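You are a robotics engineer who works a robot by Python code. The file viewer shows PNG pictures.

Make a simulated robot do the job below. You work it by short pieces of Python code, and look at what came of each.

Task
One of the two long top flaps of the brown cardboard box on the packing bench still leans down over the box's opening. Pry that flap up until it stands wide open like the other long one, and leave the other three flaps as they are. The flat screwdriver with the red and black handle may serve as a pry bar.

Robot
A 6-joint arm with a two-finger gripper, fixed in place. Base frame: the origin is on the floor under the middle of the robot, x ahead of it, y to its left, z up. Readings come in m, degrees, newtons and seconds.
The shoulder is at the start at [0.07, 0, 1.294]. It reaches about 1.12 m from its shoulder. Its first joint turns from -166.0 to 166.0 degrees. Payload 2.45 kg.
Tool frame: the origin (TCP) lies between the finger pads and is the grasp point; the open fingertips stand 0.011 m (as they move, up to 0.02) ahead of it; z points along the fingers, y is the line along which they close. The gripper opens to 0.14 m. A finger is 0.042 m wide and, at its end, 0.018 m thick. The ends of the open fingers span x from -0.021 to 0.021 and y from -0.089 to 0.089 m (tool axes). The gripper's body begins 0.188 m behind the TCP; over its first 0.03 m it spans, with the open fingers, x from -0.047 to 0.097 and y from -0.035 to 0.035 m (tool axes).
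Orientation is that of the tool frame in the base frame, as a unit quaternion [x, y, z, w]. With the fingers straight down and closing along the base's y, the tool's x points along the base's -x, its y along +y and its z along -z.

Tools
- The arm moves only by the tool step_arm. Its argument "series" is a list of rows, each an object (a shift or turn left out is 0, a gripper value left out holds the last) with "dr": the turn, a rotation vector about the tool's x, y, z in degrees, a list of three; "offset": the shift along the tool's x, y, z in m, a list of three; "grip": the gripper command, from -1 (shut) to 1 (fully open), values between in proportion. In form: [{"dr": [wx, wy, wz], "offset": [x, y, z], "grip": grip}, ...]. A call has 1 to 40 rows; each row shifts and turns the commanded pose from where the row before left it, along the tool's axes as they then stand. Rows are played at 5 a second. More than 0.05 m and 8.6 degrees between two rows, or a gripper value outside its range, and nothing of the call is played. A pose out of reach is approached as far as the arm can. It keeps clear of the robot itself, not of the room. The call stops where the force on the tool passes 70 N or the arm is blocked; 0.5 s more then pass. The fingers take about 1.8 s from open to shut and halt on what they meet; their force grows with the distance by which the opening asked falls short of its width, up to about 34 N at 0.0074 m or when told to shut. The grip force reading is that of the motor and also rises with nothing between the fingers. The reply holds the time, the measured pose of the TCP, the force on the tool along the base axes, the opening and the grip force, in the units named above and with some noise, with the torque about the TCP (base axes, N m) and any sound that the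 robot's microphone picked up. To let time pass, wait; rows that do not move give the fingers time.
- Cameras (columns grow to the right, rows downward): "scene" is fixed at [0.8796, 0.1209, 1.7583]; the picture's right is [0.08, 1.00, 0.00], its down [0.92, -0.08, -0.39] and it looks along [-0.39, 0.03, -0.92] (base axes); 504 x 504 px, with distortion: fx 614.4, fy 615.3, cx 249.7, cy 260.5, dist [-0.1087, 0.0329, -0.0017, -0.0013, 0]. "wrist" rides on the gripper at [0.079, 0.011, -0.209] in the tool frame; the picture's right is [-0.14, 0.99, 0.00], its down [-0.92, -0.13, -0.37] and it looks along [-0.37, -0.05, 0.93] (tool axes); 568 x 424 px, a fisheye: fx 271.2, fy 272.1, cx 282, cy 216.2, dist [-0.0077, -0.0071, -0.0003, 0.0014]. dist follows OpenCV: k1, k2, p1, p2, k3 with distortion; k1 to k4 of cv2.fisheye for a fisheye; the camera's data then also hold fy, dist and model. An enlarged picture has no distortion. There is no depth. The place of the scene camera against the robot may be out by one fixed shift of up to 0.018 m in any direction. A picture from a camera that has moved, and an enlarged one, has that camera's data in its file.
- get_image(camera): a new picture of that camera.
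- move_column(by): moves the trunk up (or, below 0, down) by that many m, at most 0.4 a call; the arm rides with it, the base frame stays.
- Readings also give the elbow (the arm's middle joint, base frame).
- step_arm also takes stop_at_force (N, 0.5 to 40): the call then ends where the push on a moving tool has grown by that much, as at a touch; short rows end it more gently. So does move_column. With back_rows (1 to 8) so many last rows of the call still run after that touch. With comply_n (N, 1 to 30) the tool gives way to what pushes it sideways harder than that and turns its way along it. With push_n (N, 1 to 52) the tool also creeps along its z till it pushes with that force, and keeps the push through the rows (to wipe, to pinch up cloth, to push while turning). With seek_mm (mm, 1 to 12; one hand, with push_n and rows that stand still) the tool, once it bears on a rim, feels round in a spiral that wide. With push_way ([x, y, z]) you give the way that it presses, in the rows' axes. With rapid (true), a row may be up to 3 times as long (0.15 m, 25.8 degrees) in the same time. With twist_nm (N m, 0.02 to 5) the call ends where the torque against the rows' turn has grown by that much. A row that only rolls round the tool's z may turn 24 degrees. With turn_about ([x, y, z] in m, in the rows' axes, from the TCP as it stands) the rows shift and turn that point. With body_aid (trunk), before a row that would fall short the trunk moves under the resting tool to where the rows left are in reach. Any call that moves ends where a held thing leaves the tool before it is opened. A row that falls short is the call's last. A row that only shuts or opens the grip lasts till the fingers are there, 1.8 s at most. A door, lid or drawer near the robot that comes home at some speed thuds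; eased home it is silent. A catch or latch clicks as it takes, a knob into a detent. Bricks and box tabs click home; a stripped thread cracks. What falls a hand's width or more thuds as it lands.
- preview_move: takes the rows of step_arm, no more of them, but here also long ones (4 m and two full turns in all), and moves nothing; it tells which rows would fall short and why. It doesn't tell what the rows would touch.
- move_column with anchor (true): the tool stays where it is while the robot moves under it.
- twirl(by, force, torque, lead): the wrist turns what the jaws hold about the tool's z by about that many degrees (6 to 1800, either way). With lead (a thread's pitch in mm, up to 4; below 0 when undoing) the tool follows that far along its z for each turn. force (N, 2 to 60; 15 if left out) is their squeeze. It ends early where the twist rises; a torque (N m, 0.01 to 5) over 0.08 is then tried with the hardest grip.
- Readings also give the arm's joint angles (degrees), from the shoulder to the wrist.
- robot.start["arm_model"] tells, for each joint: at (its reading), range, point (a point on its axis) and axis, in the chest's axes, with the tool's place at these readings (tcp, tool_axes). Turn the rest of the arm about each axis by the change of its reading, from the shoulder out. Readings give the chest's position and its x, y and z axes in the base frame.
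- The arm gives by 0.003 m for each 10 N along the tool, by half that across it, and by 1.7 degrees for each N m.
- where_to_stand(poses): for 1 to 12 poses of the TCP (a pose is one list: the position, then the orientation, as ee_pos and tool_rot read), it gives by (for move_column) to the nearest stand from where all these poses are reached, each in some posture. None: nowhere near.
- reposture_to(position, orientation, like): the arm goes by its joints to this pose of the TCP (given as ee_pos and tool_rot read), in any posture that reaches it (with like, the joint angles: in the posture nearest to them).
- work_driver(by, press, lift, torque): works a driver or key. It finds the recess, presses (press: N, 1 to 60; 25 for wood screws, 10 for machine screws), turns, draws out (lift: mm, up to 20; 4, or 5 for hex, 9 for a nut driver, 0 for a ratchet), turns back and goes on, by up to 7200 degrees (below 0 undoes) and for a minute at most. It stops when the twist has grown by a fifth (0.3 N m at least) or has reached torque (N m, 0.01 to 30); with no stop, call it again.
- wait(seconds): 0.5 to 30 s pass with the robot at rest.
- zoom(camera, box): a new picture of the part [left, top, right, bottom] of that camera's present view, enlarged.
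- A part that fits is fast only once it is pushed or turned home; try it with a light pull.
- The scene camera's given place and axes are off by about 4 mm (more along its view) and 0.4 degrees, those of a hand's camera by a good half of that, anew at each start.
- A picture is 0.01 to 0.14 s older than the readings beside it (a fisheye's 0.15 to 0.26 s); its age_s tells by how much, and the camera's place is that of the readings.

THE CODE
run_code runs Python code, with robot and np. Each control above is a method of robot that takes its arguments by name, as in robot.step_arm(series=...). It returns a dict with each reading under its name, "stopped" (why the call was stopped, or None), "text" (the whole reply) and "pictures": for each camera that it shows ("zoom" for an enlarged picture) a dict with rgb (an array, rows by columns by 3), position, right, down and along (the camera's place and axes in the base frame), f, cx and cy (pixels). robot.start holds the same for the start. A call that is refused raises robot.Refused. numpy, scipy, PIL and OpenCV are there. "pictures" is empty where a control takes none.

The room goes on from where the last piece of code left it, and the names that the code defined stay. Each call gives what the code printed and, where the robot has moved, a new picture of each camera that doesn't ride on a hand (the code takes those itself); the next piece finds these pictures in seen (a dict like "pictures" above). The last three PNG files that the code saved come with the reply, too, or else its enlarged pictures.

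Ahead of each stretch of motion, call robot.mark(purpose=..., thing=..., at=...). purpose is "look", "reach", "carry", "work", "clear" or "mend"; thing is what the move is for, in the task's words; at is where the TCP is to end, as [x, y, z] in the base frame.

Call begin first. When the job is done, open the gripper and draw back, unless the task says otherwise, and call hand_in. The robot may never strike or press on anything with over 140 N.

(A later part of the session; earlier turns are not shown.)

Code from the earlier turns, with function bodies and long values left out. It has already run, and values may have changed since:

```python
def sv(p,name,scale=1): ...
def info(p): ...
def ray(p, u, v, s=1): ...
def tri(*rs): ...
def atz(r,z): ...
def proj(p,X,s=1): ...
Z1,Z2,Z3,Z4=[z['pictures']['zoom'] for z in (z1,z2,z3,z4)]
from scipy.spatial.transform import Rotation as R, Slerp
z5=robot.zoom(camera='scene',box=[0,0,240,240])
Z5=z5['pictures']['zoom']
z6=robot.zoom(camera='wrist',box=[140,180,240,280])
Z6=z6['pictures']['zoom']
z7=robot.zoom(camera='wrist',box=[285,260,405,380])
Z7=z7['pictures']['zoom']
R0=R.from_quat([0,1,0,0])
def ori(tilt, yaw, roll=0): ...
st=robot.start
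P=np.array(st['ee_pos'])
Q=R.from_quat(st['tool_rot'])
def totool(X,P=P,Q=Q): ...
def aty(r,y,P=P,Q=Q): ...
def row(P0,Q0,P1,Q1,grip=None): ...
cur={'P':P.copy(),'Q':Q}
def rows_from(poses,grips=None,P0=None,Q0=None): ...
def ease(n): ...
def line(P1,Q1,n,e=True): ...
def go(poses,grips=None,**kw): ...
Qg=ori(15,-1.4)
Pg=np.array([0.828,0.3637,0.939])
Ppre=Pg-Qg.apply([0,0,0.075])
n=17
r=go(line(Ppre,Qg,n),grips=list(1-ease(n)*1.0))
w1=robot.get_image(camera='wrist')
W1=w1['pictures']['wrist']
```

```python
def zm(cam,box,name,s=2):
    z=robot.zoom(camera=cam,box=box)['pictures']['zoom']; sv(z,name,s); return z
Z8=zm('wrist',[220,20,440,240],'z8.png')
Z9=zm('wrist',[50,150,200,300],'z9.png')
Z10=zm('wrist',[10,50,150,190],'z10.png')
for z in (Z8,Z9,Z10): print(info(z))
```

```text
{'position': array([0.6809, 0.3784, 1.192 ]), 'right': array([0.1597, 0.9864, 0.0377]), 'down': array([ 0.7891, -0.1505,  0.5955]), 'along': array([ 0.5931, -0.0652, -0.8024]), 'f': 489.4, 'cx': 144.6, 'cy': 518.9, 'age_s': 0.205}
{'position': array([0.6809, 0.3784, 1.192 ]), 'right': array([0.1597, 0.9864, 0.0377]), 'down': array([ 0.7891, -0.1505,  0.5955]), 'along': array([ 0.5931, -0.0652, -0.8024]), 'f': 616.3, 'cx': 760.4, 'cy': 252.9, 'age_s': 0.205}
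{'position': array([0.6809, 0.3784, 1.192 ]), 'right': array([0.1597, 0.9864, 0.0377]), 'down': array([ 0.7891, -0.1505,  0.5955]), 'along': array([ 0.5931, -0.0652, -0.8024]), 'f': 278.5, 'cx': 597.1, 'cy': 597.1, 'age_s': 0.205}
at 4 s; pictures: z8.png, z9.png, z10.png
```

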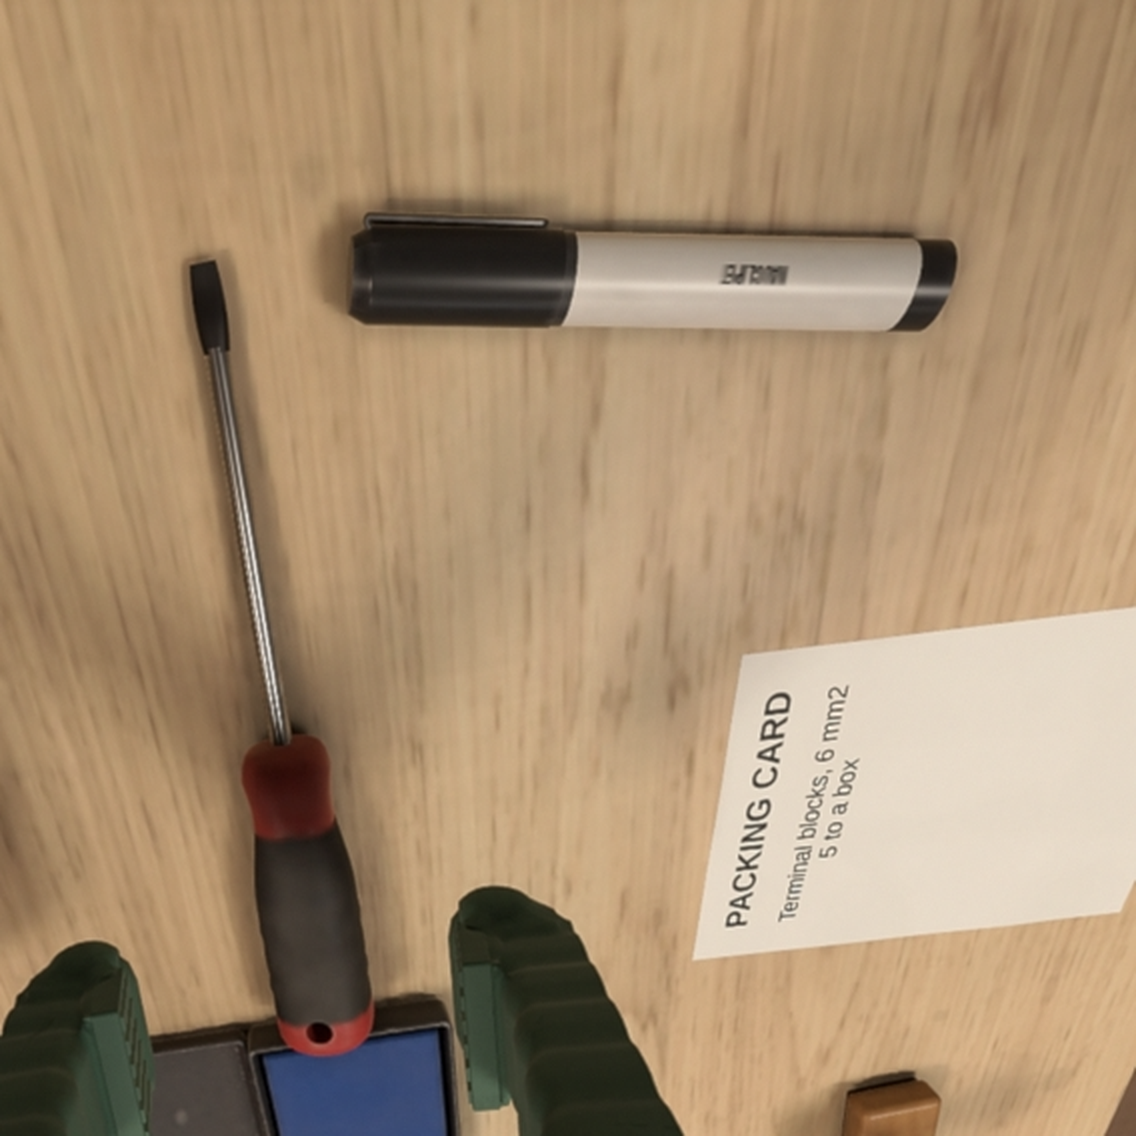

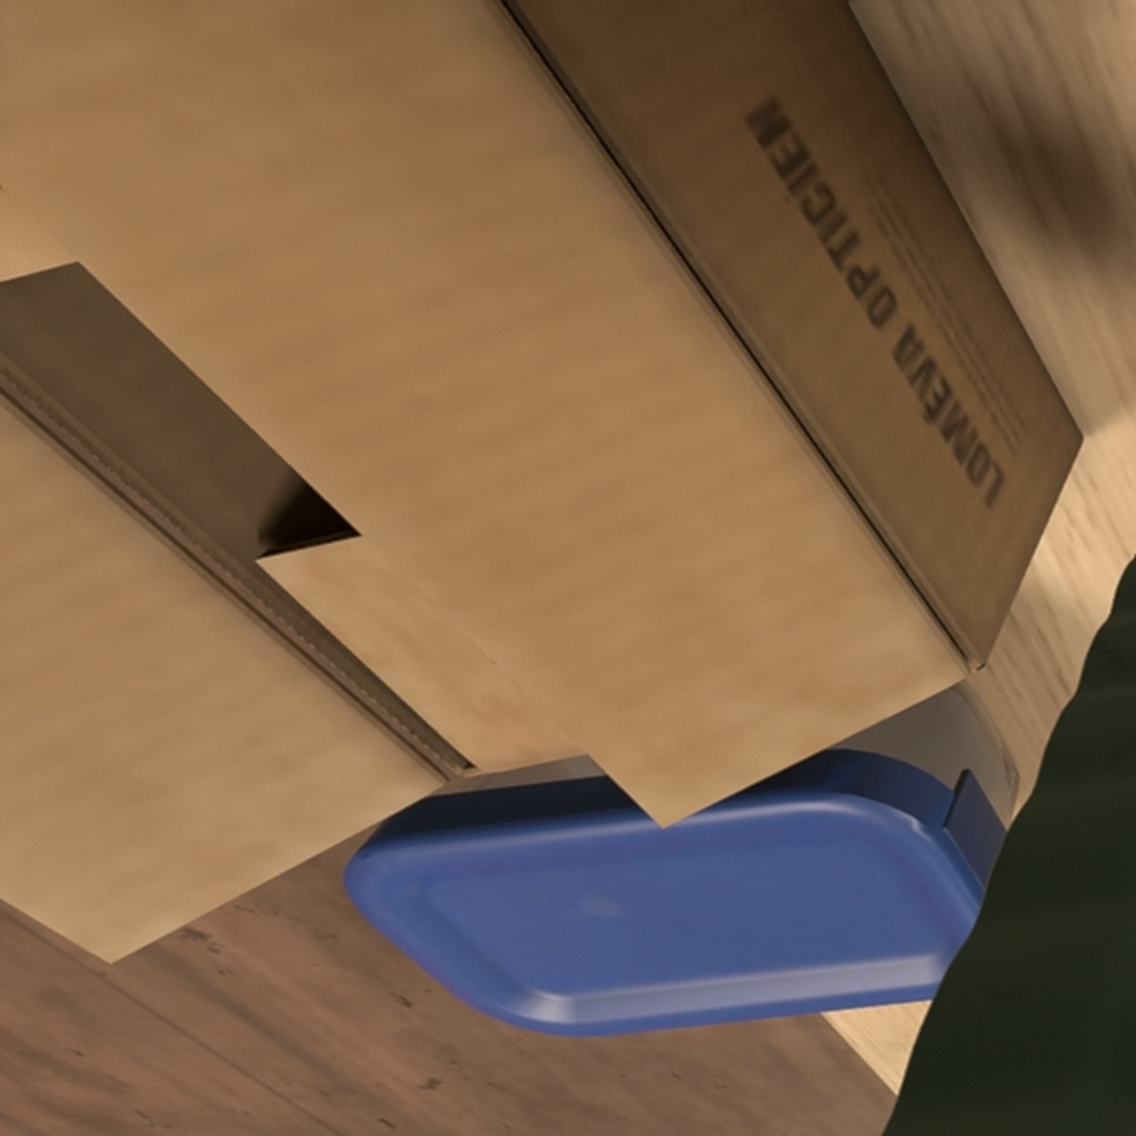

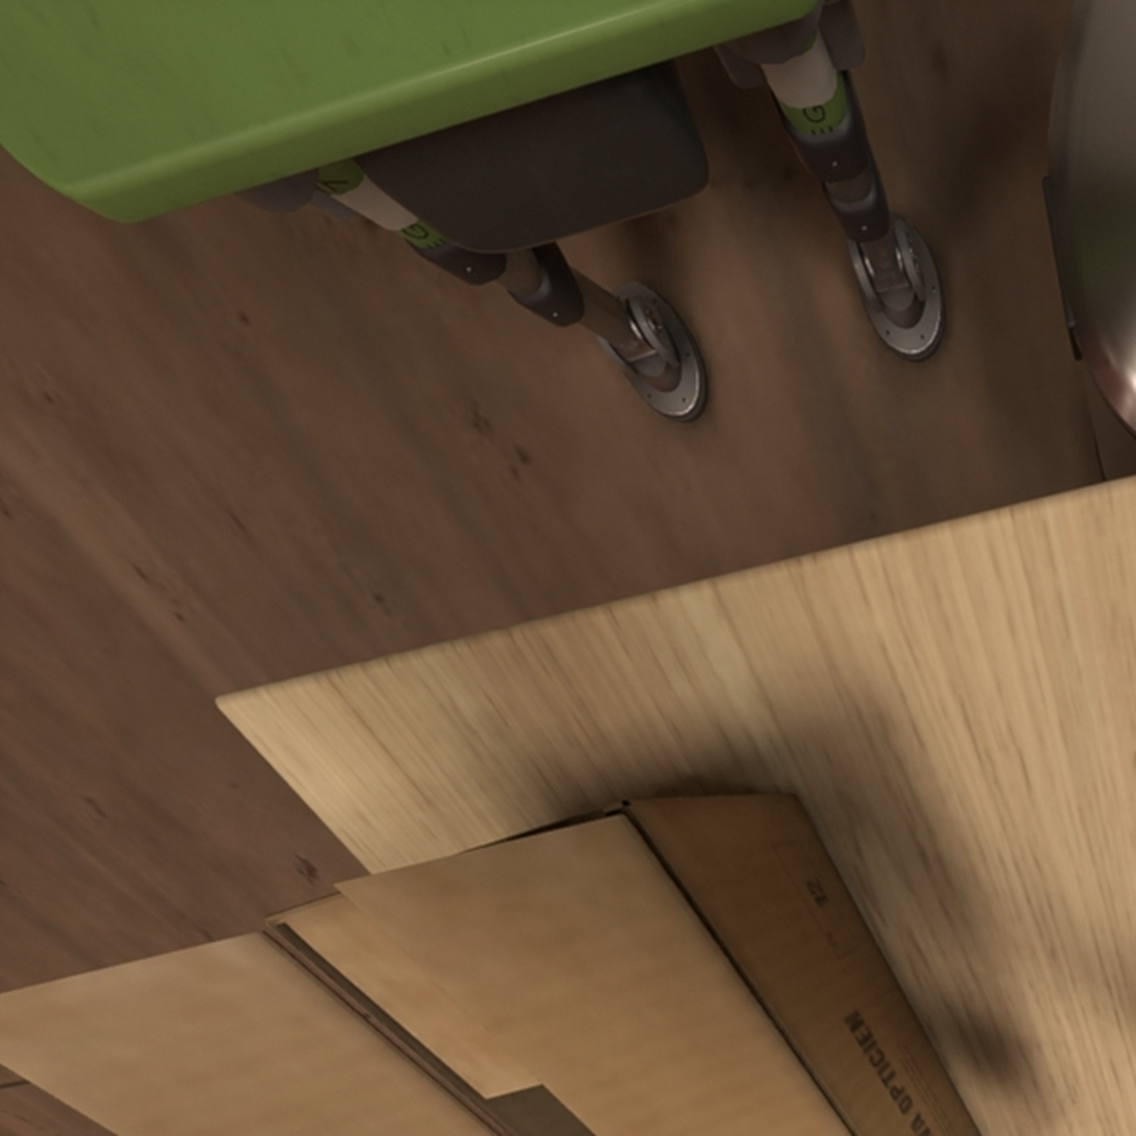

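```python
from scipy.optimize import least_squares
obs={'bench corner':[(Z1,66,26),(Z3,93,112),(Z10,216,700)],
'open flap tip far':[(Z1,175,927),(Z3,324,1058),(Z9,112,963)],
'box near -y corner':[(Z1,297,150),(Z3,380,399),(Z10,266,918)],
'near short flap corner':[(Z1,356,390),(Z3,435,599),(Z10,487,1098)],
'far short flap corner':[(Z1,390,632),(Z3,461,773),(Z9,257,559)],
'far short flap base':[(Z1,427,898),(Z3,484,944),(Z9,474,767)],
'closed flap tip far':[(Z1,706,842),(Z3,732,970),(Z9,664,828)],
'sd tip':[(Z2,482,73),(Z4,381,238),(Z8,203,263)],
'sd hole':[(Z2,647,861),(Z4,366,735),(Z8,319,1033)],
'card a':[(Z4,695,462),(Z8,743,655)],
'card b':[(Z4,643,690),(Z8,694,960)],
'card c':[(Z4,1002,662),(Z8,1121,911)],
'sd neck':[(Z4,366,515),(Z8,283,742)],
'blue spot':[(Z7,345,347),(Z9,597,907)],
'closed flap tip near':[(Z1,577,85),(Z10,335,886)],
'closed flap base near':[(Z1,779,85),(Z10,624,815)],
'closed flap base far':[(Z1,928,813),(Z9,970,676)],
'box far +y corner':[(Z1,928,827),(Z9,985,668)],
}
for k,o in obs.items():
    w=[a for a in o if a[0] is not Z1 and a[0] is not Z2]
    if len(w)==2:
        X,e=tri(*[ray(*a,2) for a in w]); print(k,X,e[0])
def isscene(p): return abs(p['position'][2]-1.7583)<1e-3
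def cray(a,x,s=2):
    o,d=ray(*a,s)
    if isscene(a[0]): return o+x[:3],R.from_rotvec(x[3:6]).apply(d)
    M=np.array([a[0]['right'],a[0]['down'],a[0]['along']]).T
    return o+M@x[6:9],R.from_rotvec(M@x[9:12]).apply(d)
def res(x):
    out=[]
    for k,o in obs.items():
        X,e=tri(*[cray(a,x) for a in o]); out+=list(np.concatenate(e)/0.0005)
    return np.array(out+list(x[:3]/0.01)+list(x[3:6]/0.006)+list(x[6:9]/0.002)+list(x[9:12]/0.0035))
sol=least_squares(res,np.zeros(12)); CX=sol.x; print(CX,sol.cost)
pts={}
for k,o in obs.items():
    X,e=tri(*[cray(a,CX) for a in o]); pts[k]=X; print(k,X,np.linalg.norm(e,axis=1))
zb=pts['card a'][2]
print('box bottom',atz(cray((Z9,1083,437),CX),zb),atz(cray((Z10,797,796),CX),zb),atz(cray((Z3,331,302),CX),zb))
```

```text
bench corner [0.5985 0.0307 0.8995] [-0.0012  0.0005 -0.0002]
open flap tip far [0.8573 0.0625 1.0329] [-0.0013 -0.0002 -0.0011]
box near -y corner [0.6688 0.0985 0.9927] [-0.001   0.0003 -0.0003]
near short flap corner [0.7323 0.11   0.9932] [-0.0012  0.0002 -0.0006]
far short flap corner [0.7921 0.1146 0.9924] [-0.0015  0.0001 -0.001 ]
far short flap base [0.8532 0.1182 0.9939] [-0.0013 -0.0001 -0.001 ]
closed flap tip far [0.8487 0.1838 1.0253] [-0.0014 -0.0002 -0.0012]
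sd tip [0.6695 0.3714 0.9034] [-0.0009  0.0006  0.    ]
sd hole [0.8705 0.3671 0.9326] [-0.0012 -0.0001 -0.0009]
card a [0.7843 0.5101 0.8953] [-0.0009  0.0004 -0.0001]
card b [0.8872 0.5018 0.9003] [-0.0013 -0.0001 -0.001 ]
card c [0.8902 0.6443 0.906 ] [-0.0011 -0.0003 -0.0011]
sd neck [0.781  0.371  0.9114] [-0.0006  0.0002 -0.0002]
blue spot [0.9387 0.0753 0.9649] [-0.0012 -0.0002 -0.0011]
[ 0.0048 -0.0048  0.0029  0.0013 -0.0056  0.001  -0.0001 -0.0009 -0.0012
 -0.0033  0.0026  0.004 ] 9.240875884682081
bench corner [0.5987 0.0329 0.8995] [0.0001 0.0003 0.0003]
open flap tip far [0.8572 0.0627 1.0337] [0.0003 0.0003 0.0002]
box near -y corner [0.6687 0.1005 0.9934] [0.0003 0.0004 0.0001]
near short flap corner [0.7323 0.1114 0.994 ] [0.0002 0.0001 0.0001]
far short flap corner [0.7922 0.1156 0.9933] [0.0001 0.0003 0.0003]
far short flap base [0.8537 0.1191 0.9948] [0.0007 0.0004 0.0005]
closed flap tip far [0.8488 0.1843 1.0266] [0.0001 0.0002 0.0003]
sd tip [0.6701 0.3723 0.9079] [0.     0.0002 0.0002]
sd hole [0.8709 0.3679 0.9352] [0.0002 0.0002 0.0002]
card a [0.7827 0.5074 0.9041] [0.0002 0.0002]
card b [0.8881 0.5025 0.9035] [0. 0.]
card c [0.8955 0.6505 0.9041] [0. 0.]
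sd neck [0.7809 0.3718 0.9154] [0.0007 0.0007]
blue spot [0.939  0.0757 0.966 ] [0.0001 0.0001]
closed flap tip near [0.6673 0.1728 1.0282] [0. 0.]
closed flap base near [0.6629 0.2279 0.9979] [0.0002 0.0002]
closed flap base far [0.8453 0.2405 0.999 ] [0.0002 0.0002]
box far +y corner [0.8482 0.2409 0.9938] [0.0002 0.0002]
box bottom [0.8474 0.2409 0.9041] [0.6607 0.2281 0.9041] [0.6689 0.1005 0.9041]
at 4 s; pictures: none, as the robot has not moved
```

```python
for v,(a,b),z in ((775,(243,330),0.916),(838,(255,338),0.918),(900,(256,357),0.919),(960,(266,366),0.92),(1015,(277,373),0.921)):
    A=atz(cray((Z8,a,v+4),CX),z);B=atz(cray((Z8,b,v-4),CX),z);print('w',(A+B)/2,np.linalg.norm(A-B))
for v,(a,b),z in ((520,(519,626),0.916),(585,(535,634),0.918),(690,(539,674),0.919),(780,(553,694),0.92),(860,(571,711),0.921)):
    A=atz(cray((Z2,a,v+4),CX),z);B=atz(cray((Z2,b,v-4),CX),z);print('s',(A+B)/2,np.linalg.norm(A-B))
Pm=np.array(r['ee_pos']);Qm=R.from_quat(r['tool_rot'])
# pad corners in tool axes, as a check of the camera
for nm,uv in {'L rear +x':(117,1012),'R rear +x':(468,965),'R rear -x':(474,1108)}.items():
    for c in (np.zeros(12),CX):
        o,d=cray((Z8,*uv),c); o=totool(o,Pm,Qm); d=Qm.inv().apply(d); print(nm,o+d*(-0.016-o[2])/d[2])
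```

```text
w [0.7899 0.3714 0.916 ] 0.025663525494948203
w [0.8093 0.3712 0.918 ] 0.025339789909792944
w [0.8303 0.371  0.919 ] 0.03201099346641216
w [0.8524 0.3707 0.92  ] 0.03296040417281927
w [0.8742 0.3705 0.921 ] 0.03284897582035351
s [0.789  0.3713 0.916 ] 0.027380042989565197
s [0.8052 0.3705 0.918 ] 0.025113875724660253
s [0.8306 0.3707 0.919 ] 0.03367641030018711
s [0.8518 0.3704 0.92  ] 0.03476602738447654
s [0.8703 0.3706 0.921 ] 0.034177796984955156
L rear +x [ 0.0125 -0.0349 -0.016 ]
L rear +x [ 0.0129 -0.0345 -0.016 ]
R rear +x [ 0.0128  0.039  -0.016 ]
R rear +x [ 0.0129  0.0398 -0.016 ]
R rear -x [-0.0201  0.038  -0.016 ]
R rear -x [-0.0202  0.0387 -0.016 ]
at 4 s; pictures: none, as the robot has not moved
```

```python
Qg=ori(15,-0.7)
Pg=np.array([0.836,0.368,0.9305])
robot.mark(purpose='reach',thing='flat screwdriver with the red and black handle',at=list(map(float,Pg)))
r=go(line(Pg+[-0.002,0,0.008],Qg,6),grips=list(-0.2*ease(6)))
r=go(line(Pg,Qg,3,e=False),stop_at_force=4)
W2=robot.get_image(camera='wrist')['pictures']['wrist']; sv(W2,'w2.png',2)
Z11=zm('wrist',[220,130,350,260],'z11.png')
Z12=zm('scene',[384,384,504,504],'z12.png')
```

```text
time_s: 5.7
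ee_pos: [0.836, 0.3673, 0.9379]
tool_rot: [0.01, 0.991, -0.003, 0.132]
ft_force: [0.5, -0.7, -0.9]
torque: [0.04, -0.01, 0.01]
opening: 0.0567
grasp_force: 0.0
joint angles: [-28.5, 73.4, 0.0, 41.8, -9.7, 51.9, 34.7]
elbow: [0.4308, 0.1956, 1.3762]
joints allow a turn about the tool's z of: [130.0, -200.0]
trunk travel left (down, up): [-0.104, 0.126]
chest position: [0.0397, -0.0006, 1.2934]
chest axes: [[1.0, 0.0, 0.0], [0.0, 1.0, 0.0], [0.0, 0.0, 1.0]]
err [ 0.002  -0.0007 -0.0006] [-0.1924 -0.173  -0.4812]
time_s: 6.7
ee_pos: [0.8384, 0.3679, 0.9307]
tool_rot: [0.01, 0.991, -0.003, 0.132]
ft_force: [1.2, -0.2, 0.1]
torque: [-0.03, 0.0, -0.01]
opening: 0.0567
grasp_force: 0.1
joint angles: [-28.4, 74.8, 0.0, 40.1, -9.6, 52.2, 34.6]
elbow: [0.4322, 0.198, 1.3636]
joints allow a turn about the tool's z of: [130.0, -200.0]
trunk travel left (down, up): [-0.104, 0.126]
chest position: [0.0397, -0.0006, 1.2934]
chest axes: [[1.0, 0.0, 0.0], [0.0, 1.0, 0.0], [0.0, 0.0, 1.0]]
err [ 0.0024 -0.0001  0.0002] [-0.1924 -0.173  -0.4812]
at 7 s; pictures: scene, w2.png, z11.png, z12.png
```

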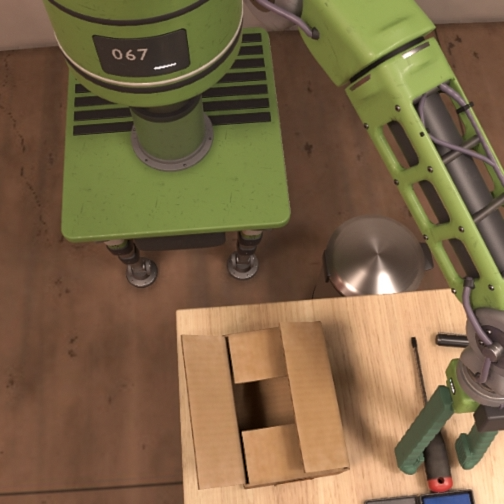

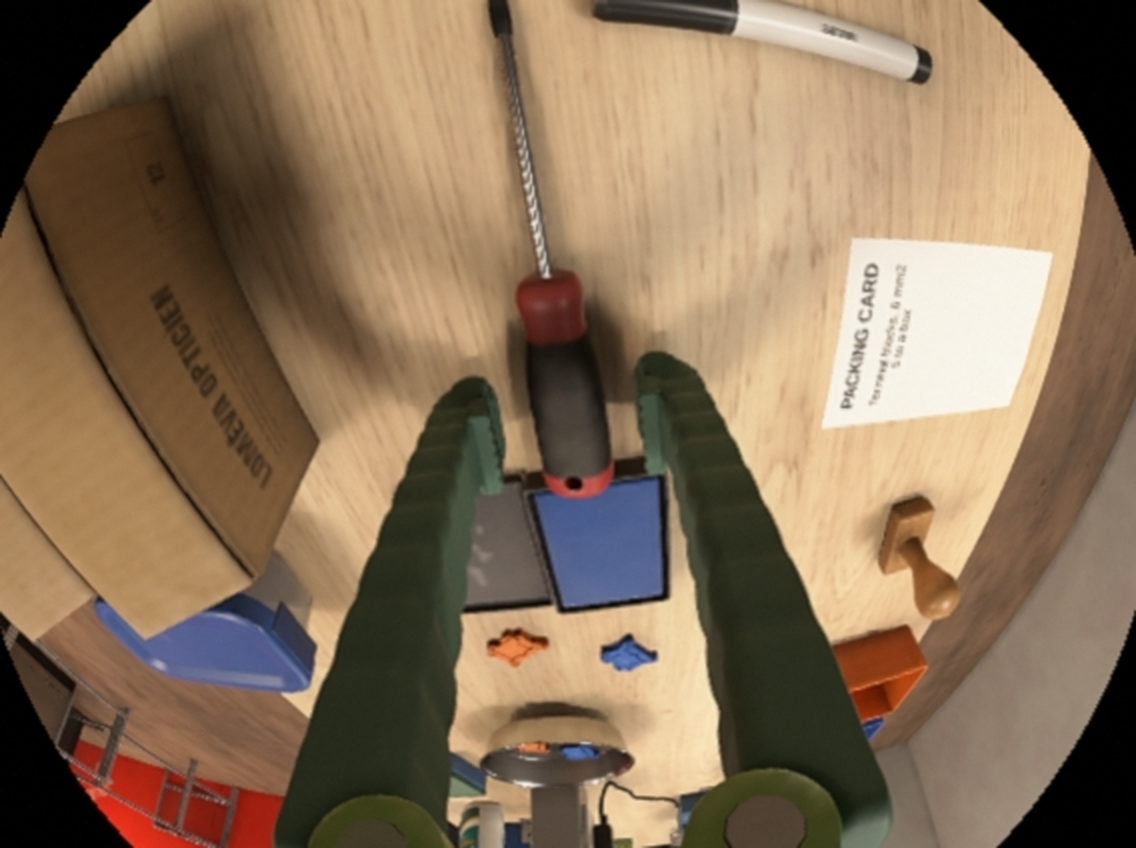

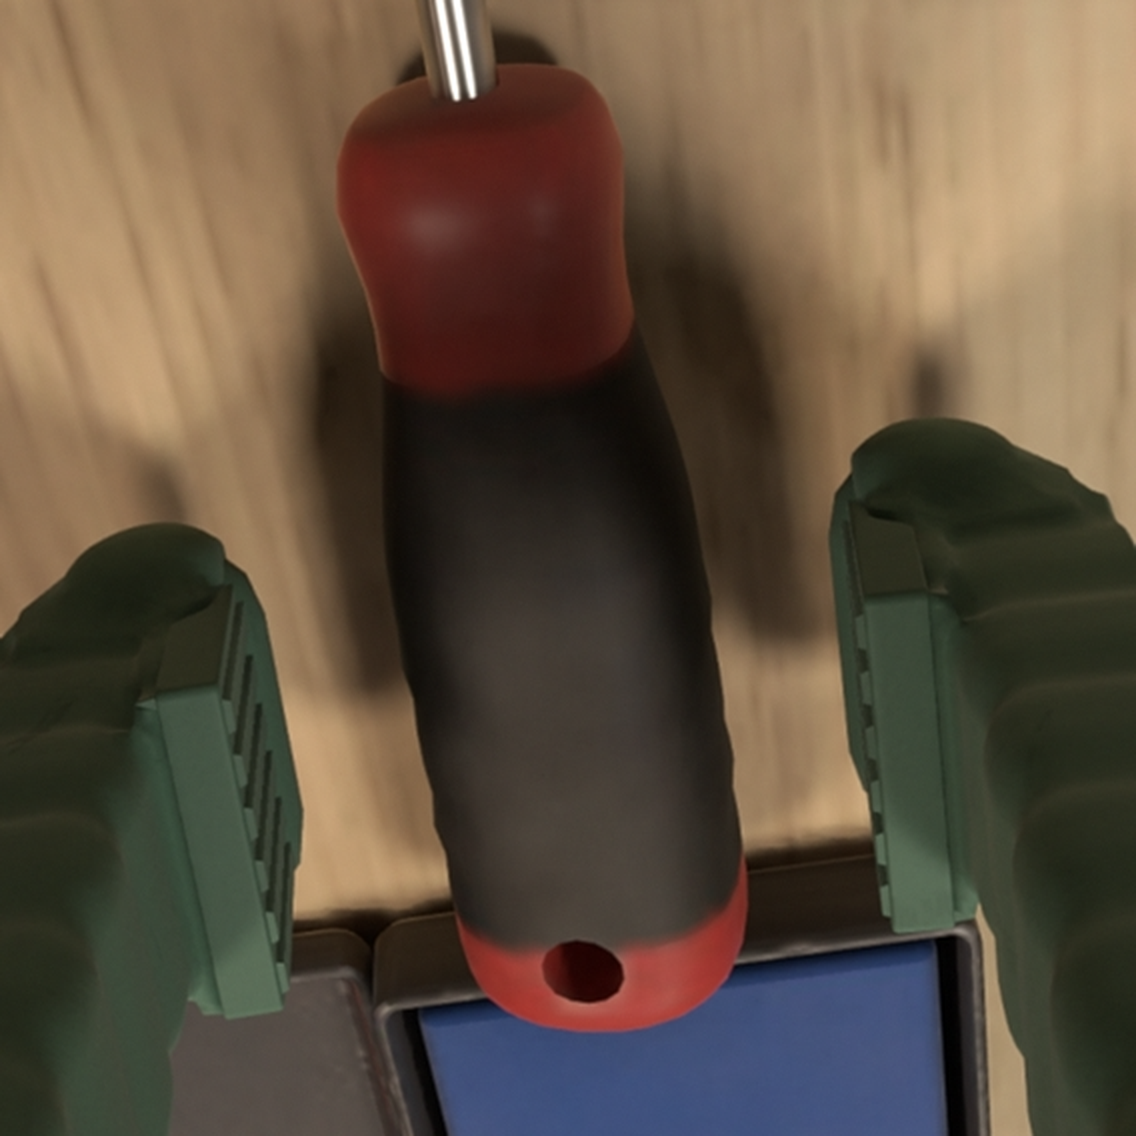

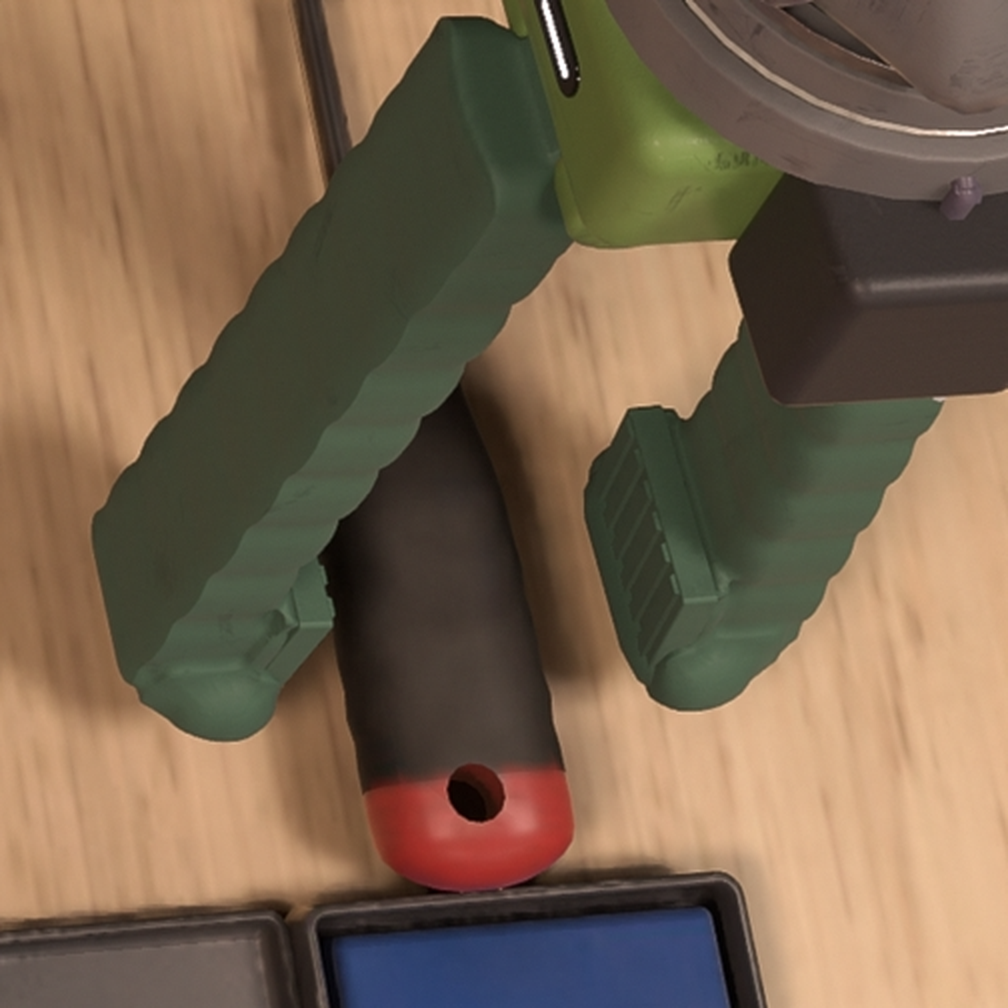

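```python
Pm=np.array(r['ee_pos']);Qm=R.from_quat(r['tool_rot'])
for k,(a,b) in {'R pad rear -x':((Z11,893,930),(Z12,685,602)),'R pad rear +x':((Z11,868,600),(Z12,637,408)),'L pad rear -x':((Z11,282,1012),(Z12,332,620)),'hole':((Z11,583,971),(Z12,476,793))}.items():
    X,e=tri(cray(a,CX),cray(b,CX)); print(k,X,totool(X,Pm,Qm),e[0])
print('R pad front -x',aty(cray((Z12,652,676),CX),0.031,Pm,Qm))
o,d=cray((Z11,232,587),CX); o=totool(o,Pm,Qm); d=Qm.inv().apply(d); print(o+d*(0.015-o[0])/d[0])
o,d=cray((Z12,652,676),CX); o=totool(o,Pm,Qm); d=Qm.inv().apply(d); print(o+d*(-0.017-o[0])/d[0])
```

```text
R pad rear -x [0.8459 0.3984 0.9589] [-0.0141  0.0306 -0.0255] [-0.0002 -0.001  -0.0003]
R pad rear +x [0.8151 0.3998 0.9508] [ 0.0178  0.0313 -0.0257] [-0.0004 -0.0013 -0.0004]
L pad rear -x [0.8439 0.3417 0.9606] [-0.0136 -0.0262 -0.0272] [-0.0005 -0.0008 -0.0002]
hole [0.8707 0.3677 0.9316] [-0.0314  0.0005  0.0076] [-0.0005 -0.0011 -0.0003]
R pad front -x [-0.0187  0.031  -0.004 ]
[ 0.015  -0.0317  0.0165]
[-0.017   0.0329  0.0013]
at 7 s; pictures: none, as the robot has not moved
```

```python
Pg=np.array([0.836,0.368,0.9245])
robot.mark(purpose='reach',thing='flat screwdriver with the red and black handle',at=list(map(float,Pg)))
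r=go(line(Pg,Qg,5,e=False),stop_at_force=3)
```

```text
time_s: 8.1
ee_pos: [0.8371, 0.3698, 0.9246]
tool_rot: [0.01, 0.991, -0.003, 0.132]
ft_force: [0.3, -0.5, 0.1]
torque: [-0.01, 0.05, -0.01]
opening: 0.0567
grasp_force: 0.1
joint angles: [-28.5, 75.3, 0.0, 40.0, -9.7, 51.9, 34.8]
elbow: [0.4328, 0.1972, 1.3633]
joints allow a turn about the tool's z of: [130.0, -200.0]
trunk travel left (down, up): [-0.104, 0.126]
chest position: [0.0397, -0.0005, 1.2933]
chest axes: [[1.0, 0.0, 0.0], [0.0, 1.0, -0.0001], [0.0, 0.0001, 1.0]]
err [0.0011 0.0018 0.0001] [-0.1924 -0.173  -0.4812]
at 8 s; pictures: scene
```

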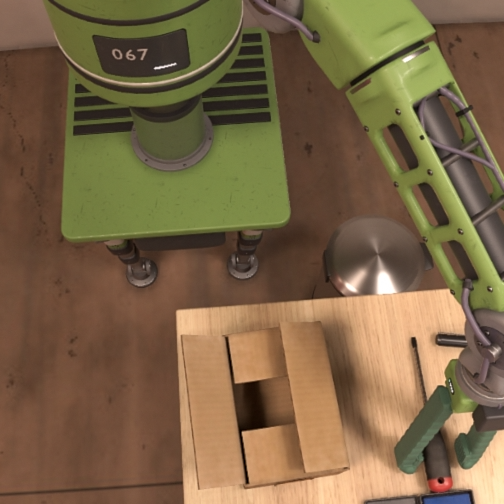

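```python
r=robot.step_arm(series=[{'grip':-1}]); print(r['text'])
rg=r
W3=robot.get_image(camera='wrist')['pictures']['wrist']; sv(W3,'w3.png',2)
Z13=zm('wrist',[220,130,350,260],'z13.png')
Z14=zm('scene',[324,324,504,504],'z14.png')
```

```text
time_s: 9.2
ee_pos: [0.8371, 0.3699, 0.9246]
tool_rot: [0.007, 0.991, -0.003, 0.133]
ft_force: [-0.4, 0.8, -0.1]
mean force: [0.02, 0.29, 0.19]
torque: [0.01, 0.0, 0.03]
opening: 0.033
grasp_force: 30.2
joint angles: [-28.5, 75.2, 0.0, 40.1, -9.6, 51.7, 34.4]
elbow: [0.4328, 0.1972, 1.3633]
joints allow a turn about the tool's z of: [130.0, -200.0]
trunk travel left (down, up): [-0.104, 0.126]
chest position: [0.0397, -0.0006, 1.2934]
chest axes: [[1.0, 0.0, 0.0], [0.0, 1.0, 0.0], [0.0, 0.0, 1.0]]
at 9 s; pictures: scene, w3.png, z13.png, z14.png
```

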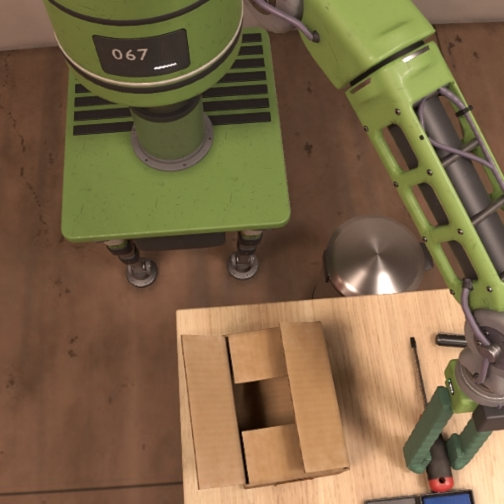

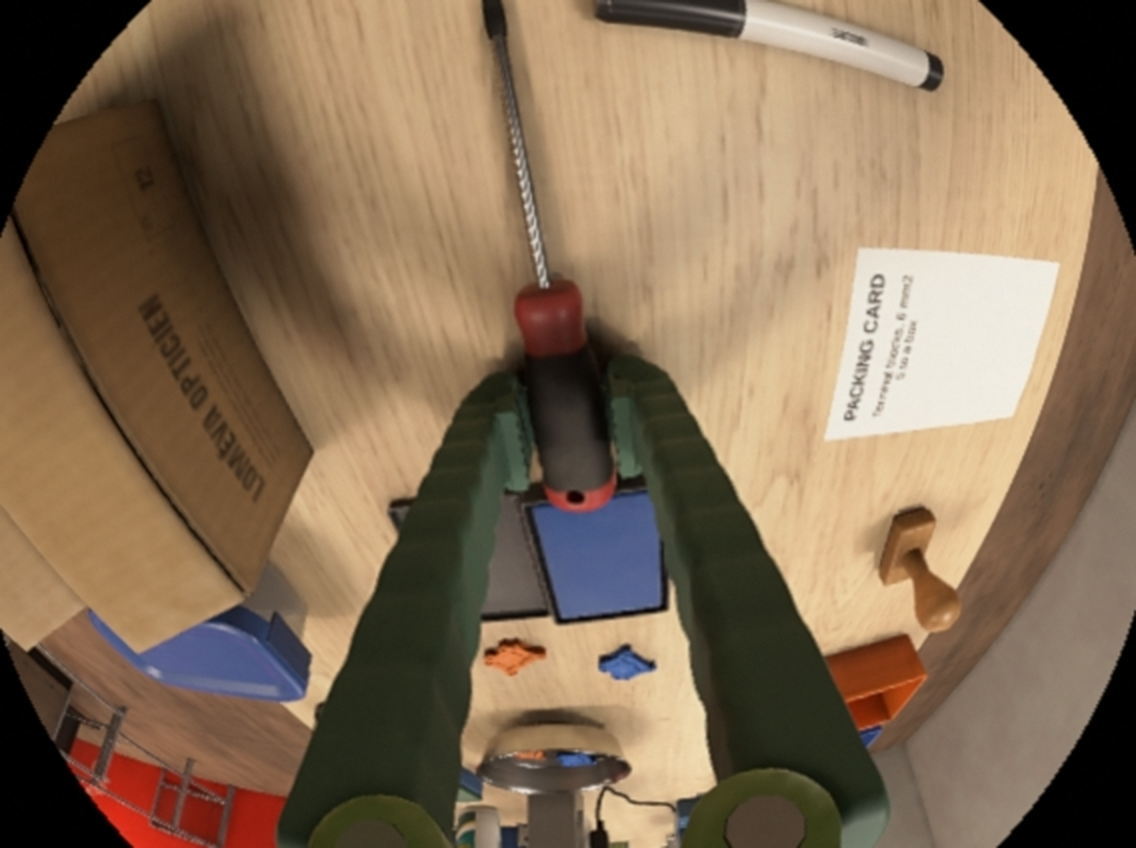

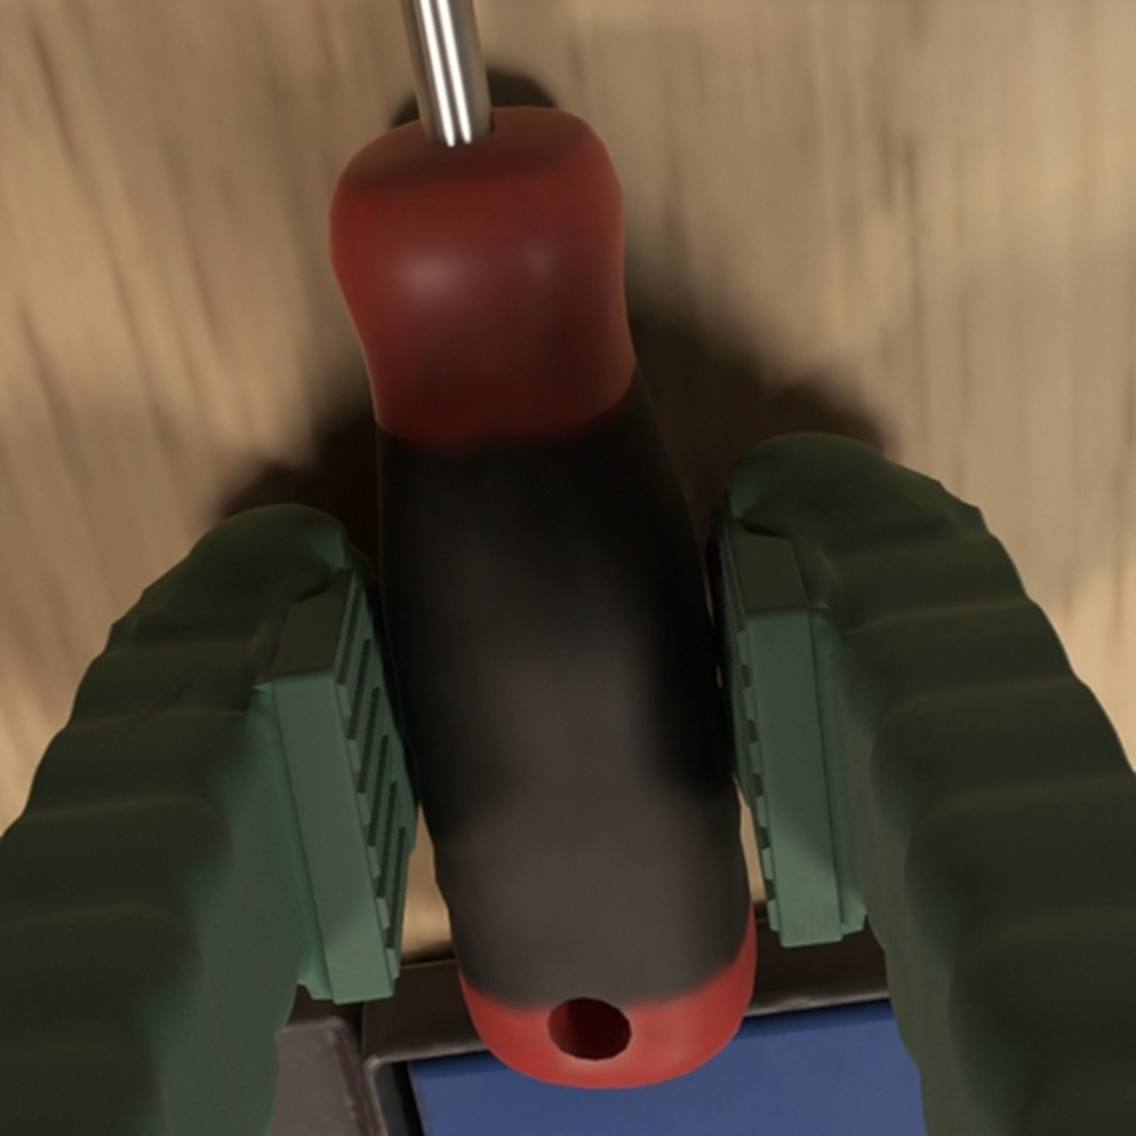

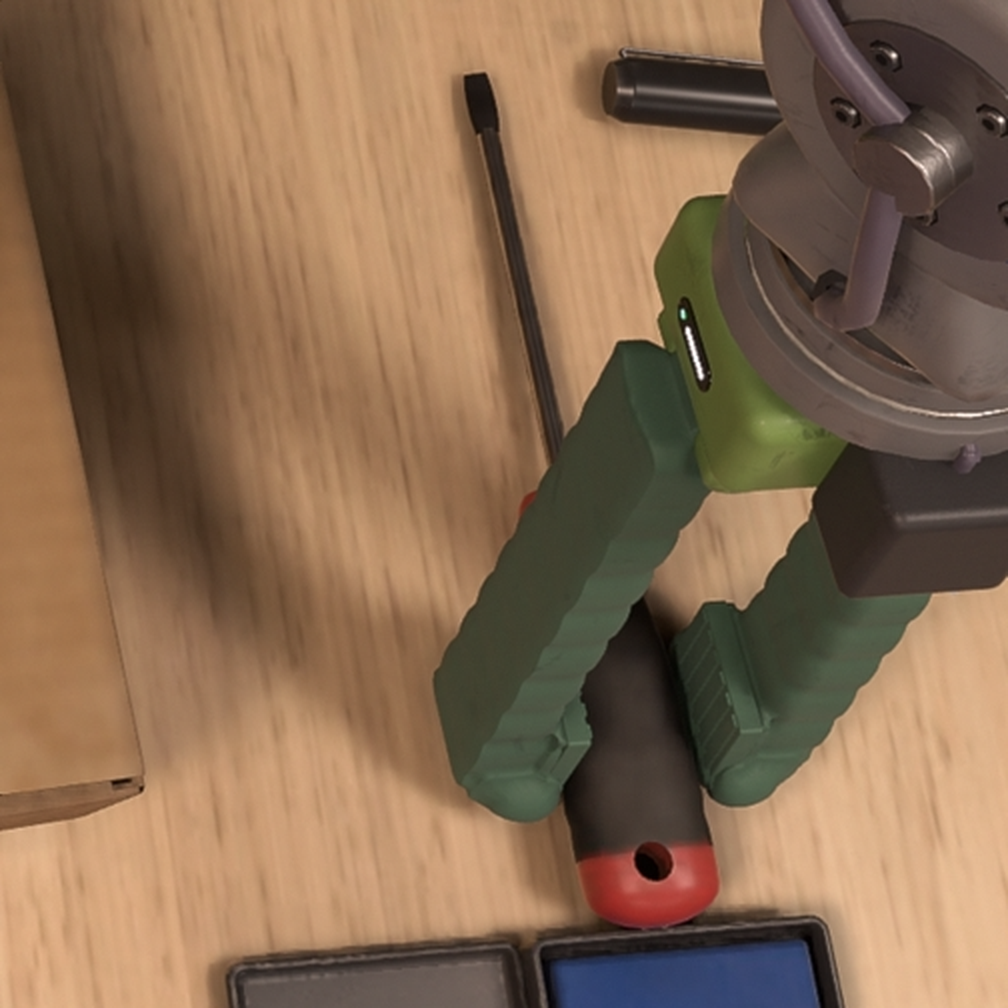

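```python
Pm=np.array(rg['ee_pos']);Qm=R.from_quat(rg['tool_rot'])
tip=totool(atz(cray((Z14,476,74),CX),0.905),Pm,Qm); print('tip',tip)
hole=totool(tri(cray((Z13,590,1029),CX),cray((Z14,653,861),CX))[0],Pm,Qm); print('hole',hole)
yb=np.radians(3.95); A=np.array([np.cos(yb),np.sin(yb),0]); N=np.array([-np.sin(yb),np.cos(yb),0]); UP=np.array([0,0,1.])
H=np.array([0.754,0.232,0.9965])
def tobox(X): return np.array([(X-H)@A,(X-H)@N,(X-H)@UP]).T
def frombox(a,n,z): return H+a*A+n*N+z*UP
for k,X in pts.items(): print(k,tobox(X))
def tippose(a,n,z,q): return (frombox(a,n,z)-q.apply(tip),q)
butt=hole+[-0.014,0,0.015]
def body(p,q):
    out=[]
    for u in np.linspace(0,1,44):
        c=tip+(butt-tip)*u; out.append((*(p+q.apply(c)),0.0035 if u<0.5 else 0.017))
    for sy in (-1,1):
        for x in (-0.012,0,0.012):
            for z in np.arange(-0.18,0.012,0.01): out.append((*(p+q.apply([x,sy*0.028,z])),0.012))
    return np.array(out)
def rect(n0,z0,n1,z1): return np.array([frombox(a,n0+(n1-n0)*u,z0+(z1-z0)*u) for a in np.linspace(-0.094,0.094,48) for u in np.linspace(0,1,30)])
obst={'open':rect(-0.124,0,-0.176,0.038),'top':rect(-0.127,-0.002,0.003,-0.002),'closed':rect(0,0,-0.054,0.030),
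      'blue':np.array([[x,y,0.968] for x in np.linspace(0.89,1.0,20) for y in np.linspace(0.02,0.19,30)])}
def clear(p,q):
    b=body(p,q)
    return {k:round(float((np.linalg.norm(b[:,None,:3]-o[None],axis=2).min(1)-b[:,3]).min()),3) for k,o in obst.items()}
for yaw in (-12,-16,-20):
    q=ori(25,yaw)
    for nz in ((-0.072,0.03),(-0.070,0.01),(-0.048,0.01),(0,0.05),(0.05,0.0),(0.048,-0.015)):
        p,_=tippose(0.003,*nz,q)
        wc=p-q.apply([0,0,0.32])
        print(yaw,nz,p,round(np.linalg.norm(wc-[0.07,0,1.2934]),3),clear(p,q))
```

```text
tip [ 0.1668 -0.0007 -0.0253]
hole [-0.0352 -0.0008 -0.001 ]
bench corner [-0.1687 -0.188  -0.097 ]
open flap tip far [ 0.0913 -0.176   0.0372]
box near -y corner [-0.0941 -0.1253 -0.0031]
near short flap corner [-0.0299 -0.1188 -0.0025]
far short flap corner [ 0.0301 -0.1188 -0.0032]
far short flap base [ 0.0917 -0.1195 -0.0017]
closed flap tip far [ 0.0913 -0.0541  0.0301]
sd tip [-0.074   0.1458 -0.0886]
sd hole [ 0.126   0.1275 -0.0613]
card a [ 0.0476  0.2728 -0.0924]
card b [ 0.1524  0.2606 -0.093 ]
card c [ 0.1699  0.4078 -0.0924]
sd neck [ 0.0365  0.1376 -0.0811]
blue spot [ 0.1738 -0.1687 -0.0305]
closed flap tip near [-0.0906 -0.0531  0.0317]
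closed flap base near [-0.0912  0.0022  0.0014]
closed flap base far [0.0917 0.0022 0.0025]
box far +y corner [ 0.0946  0.0024 -0.0027]
-12 (-0.072, 0.03) [0.9204 0.1275 1.0741] 0.738 {'open': 0.045, 'top': 0.029, 'closed': 0.015, 'blue': 0.073}
-12 (-0.07, 0.01) [0.9203 0.1294 1.0541] 0.737 {'open': 0.03, 'top': 0.009, 'closed': 0.022, 'blue': 0.053}
-12 (-0.048, 0.01) [0.9187 0.1514 1.0541] 0.74 {'open': 0.045, 'top': 0.009, 'closed': 0.007, 'blue': 0.054}
-12 (0, 0.05) [0.9154 0.1993 1.0941] 0.754 {'open': 0.1, 'top': 0.049, 'closed': 0.039, 'blue': 0.095}
-12 (0.05, 0.0) [0.912  0.2492 1.0441] 0.763 {'open': 0.109, 'top': 0.02, 'closed': 0.02, 'blue': 0.058}
-12 (0.048, -0.015) [0.9121 0.2472 1.0291] 0.762 {'open': 0.104, 'top': 0.008, 'closed': 0.009, 'blue': 0.044}
-16 (-0.072, 0.03) [0.9177 0.1165 1.0741] 0.737 {'open': 0.04, 'top': 0.029, 'closed': 0.015, 'blue': 0.073}
-16 (-0.07, 0.01) [0.9176 0.1185 1.0541] 0.736 {'open': 0.025, 'top': 0.009, 'closed': 0.022, 'blue': 0.054}
-16 (-0.048, 0.01) [0.9161 0.1404 1.0541] 0.74 {'open': 0.039, 'top': 0.009, 'closed': 0.009, 'blue': 0.054}
-16 (0, 0.05) [0.9128 0.1883 1.0941] 0.753 {'open': 0.093, 'top': 0.049, 'closed': 0.036, 'blue': 0.094}
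-16 (0.05, 0.0) [0.9093 0.2382 1.0441] 0.762 {'open': 0.099, 'top': 0.017, 'closed': 0.016, 'blue': 0.054}
-16 (0.048, -0.015) [0.9094 0.2362 1.0291] 0.761 {'open': 0.094, 'top': 0.004, 'closed': 0.004, 'blue': 0.039}
-20 (-0.072, 0.03) [0.9143 0.1057 1.0741] 0.737 {'open': 0.035, 'top': 0.029, 'closed': 0.015, 'blue': 0.074}
-20 (-0.07, 0.01) [0.9141 0.1077 1.0541] 0.735 {'open': 0.021, 'top': 0.009, 'closed': 0.022, 'blue': 0.055}
-20 (-0.048, 0.01) [0.9126 0.1297 1.0541] 0.739 {'open': 0.034, 'top': 0.009, 'closed': 0.01, 'blue': 0.055}
-20 (0, 0.05) [0.9093 0.1776 1.0941] 0.752 {'open': 0.085, 'top': 0.049, 'closed': 0.033, 'blue': 0.094}
-20 (0.05, 0.0) [0.9059 0.2274 1.0441] 0.761 {'open': 0.089, 'top': 0.015, 'closed': 0.012, 'blue': 0.051}
-20 (0.048, -0.015) [0.906  0.2254 1.0291] 0.76 {'open': 0.083, 'top': 0.001, 'closed': -0.001, 'blue': 0.036}
at 9 s; pictures: none, as the robot has not moved
```

```python
Qw=ori(25,-14)
def bez(C,u):
    C=[np.array(c,float) for c in C]
    while len(C)>1: C=[C[i]*(1-u)+C[i+1]*u for i in range(len(C)-1)]
    return C[0]
def sstep(u,a,b):
    t=np.clip((u-a)/(b-a),0,1); return t*t*(3-2*t)
T0=cur['P']+cur['Q'].apply(tip); T1=frombox(0.003,-0.080,0.028)
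sl=Slerp([0,1],R.concatenate([cur['Q'],Qw]))
C=[T0,T0+[0,0,0.17],T1+[0,0.0,0.13],T1]
poses=[]
for u in ease(20):
    q=sl(sstep(u,0.08,0.8)); poses.append((bez(C,u)-q.apply(tip),q))
cl=[min(clear(p,q).values()) for p,q in poses]; print(cl)
rr=[round(np.linalg.norm(p-q.apply([0,0,0.32])-[0.07,0,1.2934]),3) for p,q in poses]; print(rr)
assert min(cl)>0.015 and max(rr)<0.79
robot.mark(purpose='carry',thing='flat screwdriver, to the leaning long flap of the cardboard box',at=list(map(float,poses[-1][0])))
r=go(poses)
W4=robot.get_image(camera='wrist')['pictures']['wrist']; sv(W4,'w4.png',2)
Z15=zm('wrist',[170,0,350,180],'z15.png')
Z16=zm('scene',[165,305,364,504],'z16.png')
```

```text
[0.088, 0.087, 0.085, 0.081, 0.073, 0.061, 0.053, 0.058, 0.064, 0.068, 0.073, 0.069, 0.058, 0.049, 0.041, 0.032, 0.026, 0.023, 0.022, 0.023]
[np.float64(0.779), np.float64(0.778), np.float64(0.777), np.float64(0.776), np.float64(0.774), np.float64(0.771), np.float64(0.766), np.float64(0.761), np.float64(0.755), np.float64(0.749), np.float64(0.744), np.float64(0.741), np.float64(0.739), np.float64(0.739), np.float64(0.739), np.float64(0.739), np.float64(0.738), np.float64(0.737), np.float64(0.737), np.float64(0.737)]
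time_s: 13.7
ee_pos: [0.9203, 0.1125, 1.0712]
tool_rot: [0.12, 0.969, -0.026, 0.215]
ft_force: [0.8, -0.4, -1.7]
torque: [0.02, -0.03, 0.02]
opening: 0.033
grasp_force: 33.3
joint angles: [-11.4, 56.4, 0.0, 59.3, -15.5, 42.5, 35.1]
elbow: [0.4297, 0.071, 1.4916]
joints allow a turn about the tool's z of: [130.0, -200.0]
trunk travel left (down, up): [-0.104, 0.126]
chest position: [0.0398, -0.0006, 1.2934]
chest axes: [[1.0, 0.0, -0.0001], [0.0, 1.0, 0.0], [0.0001, 0.0, 1.0]]
err [ 0.0006 -0.0015 -0.0009] [ 0.0646 -0.028  -0.1036]
at 14 s; pictures: scene, w4.png, z15.png, z16.png
```

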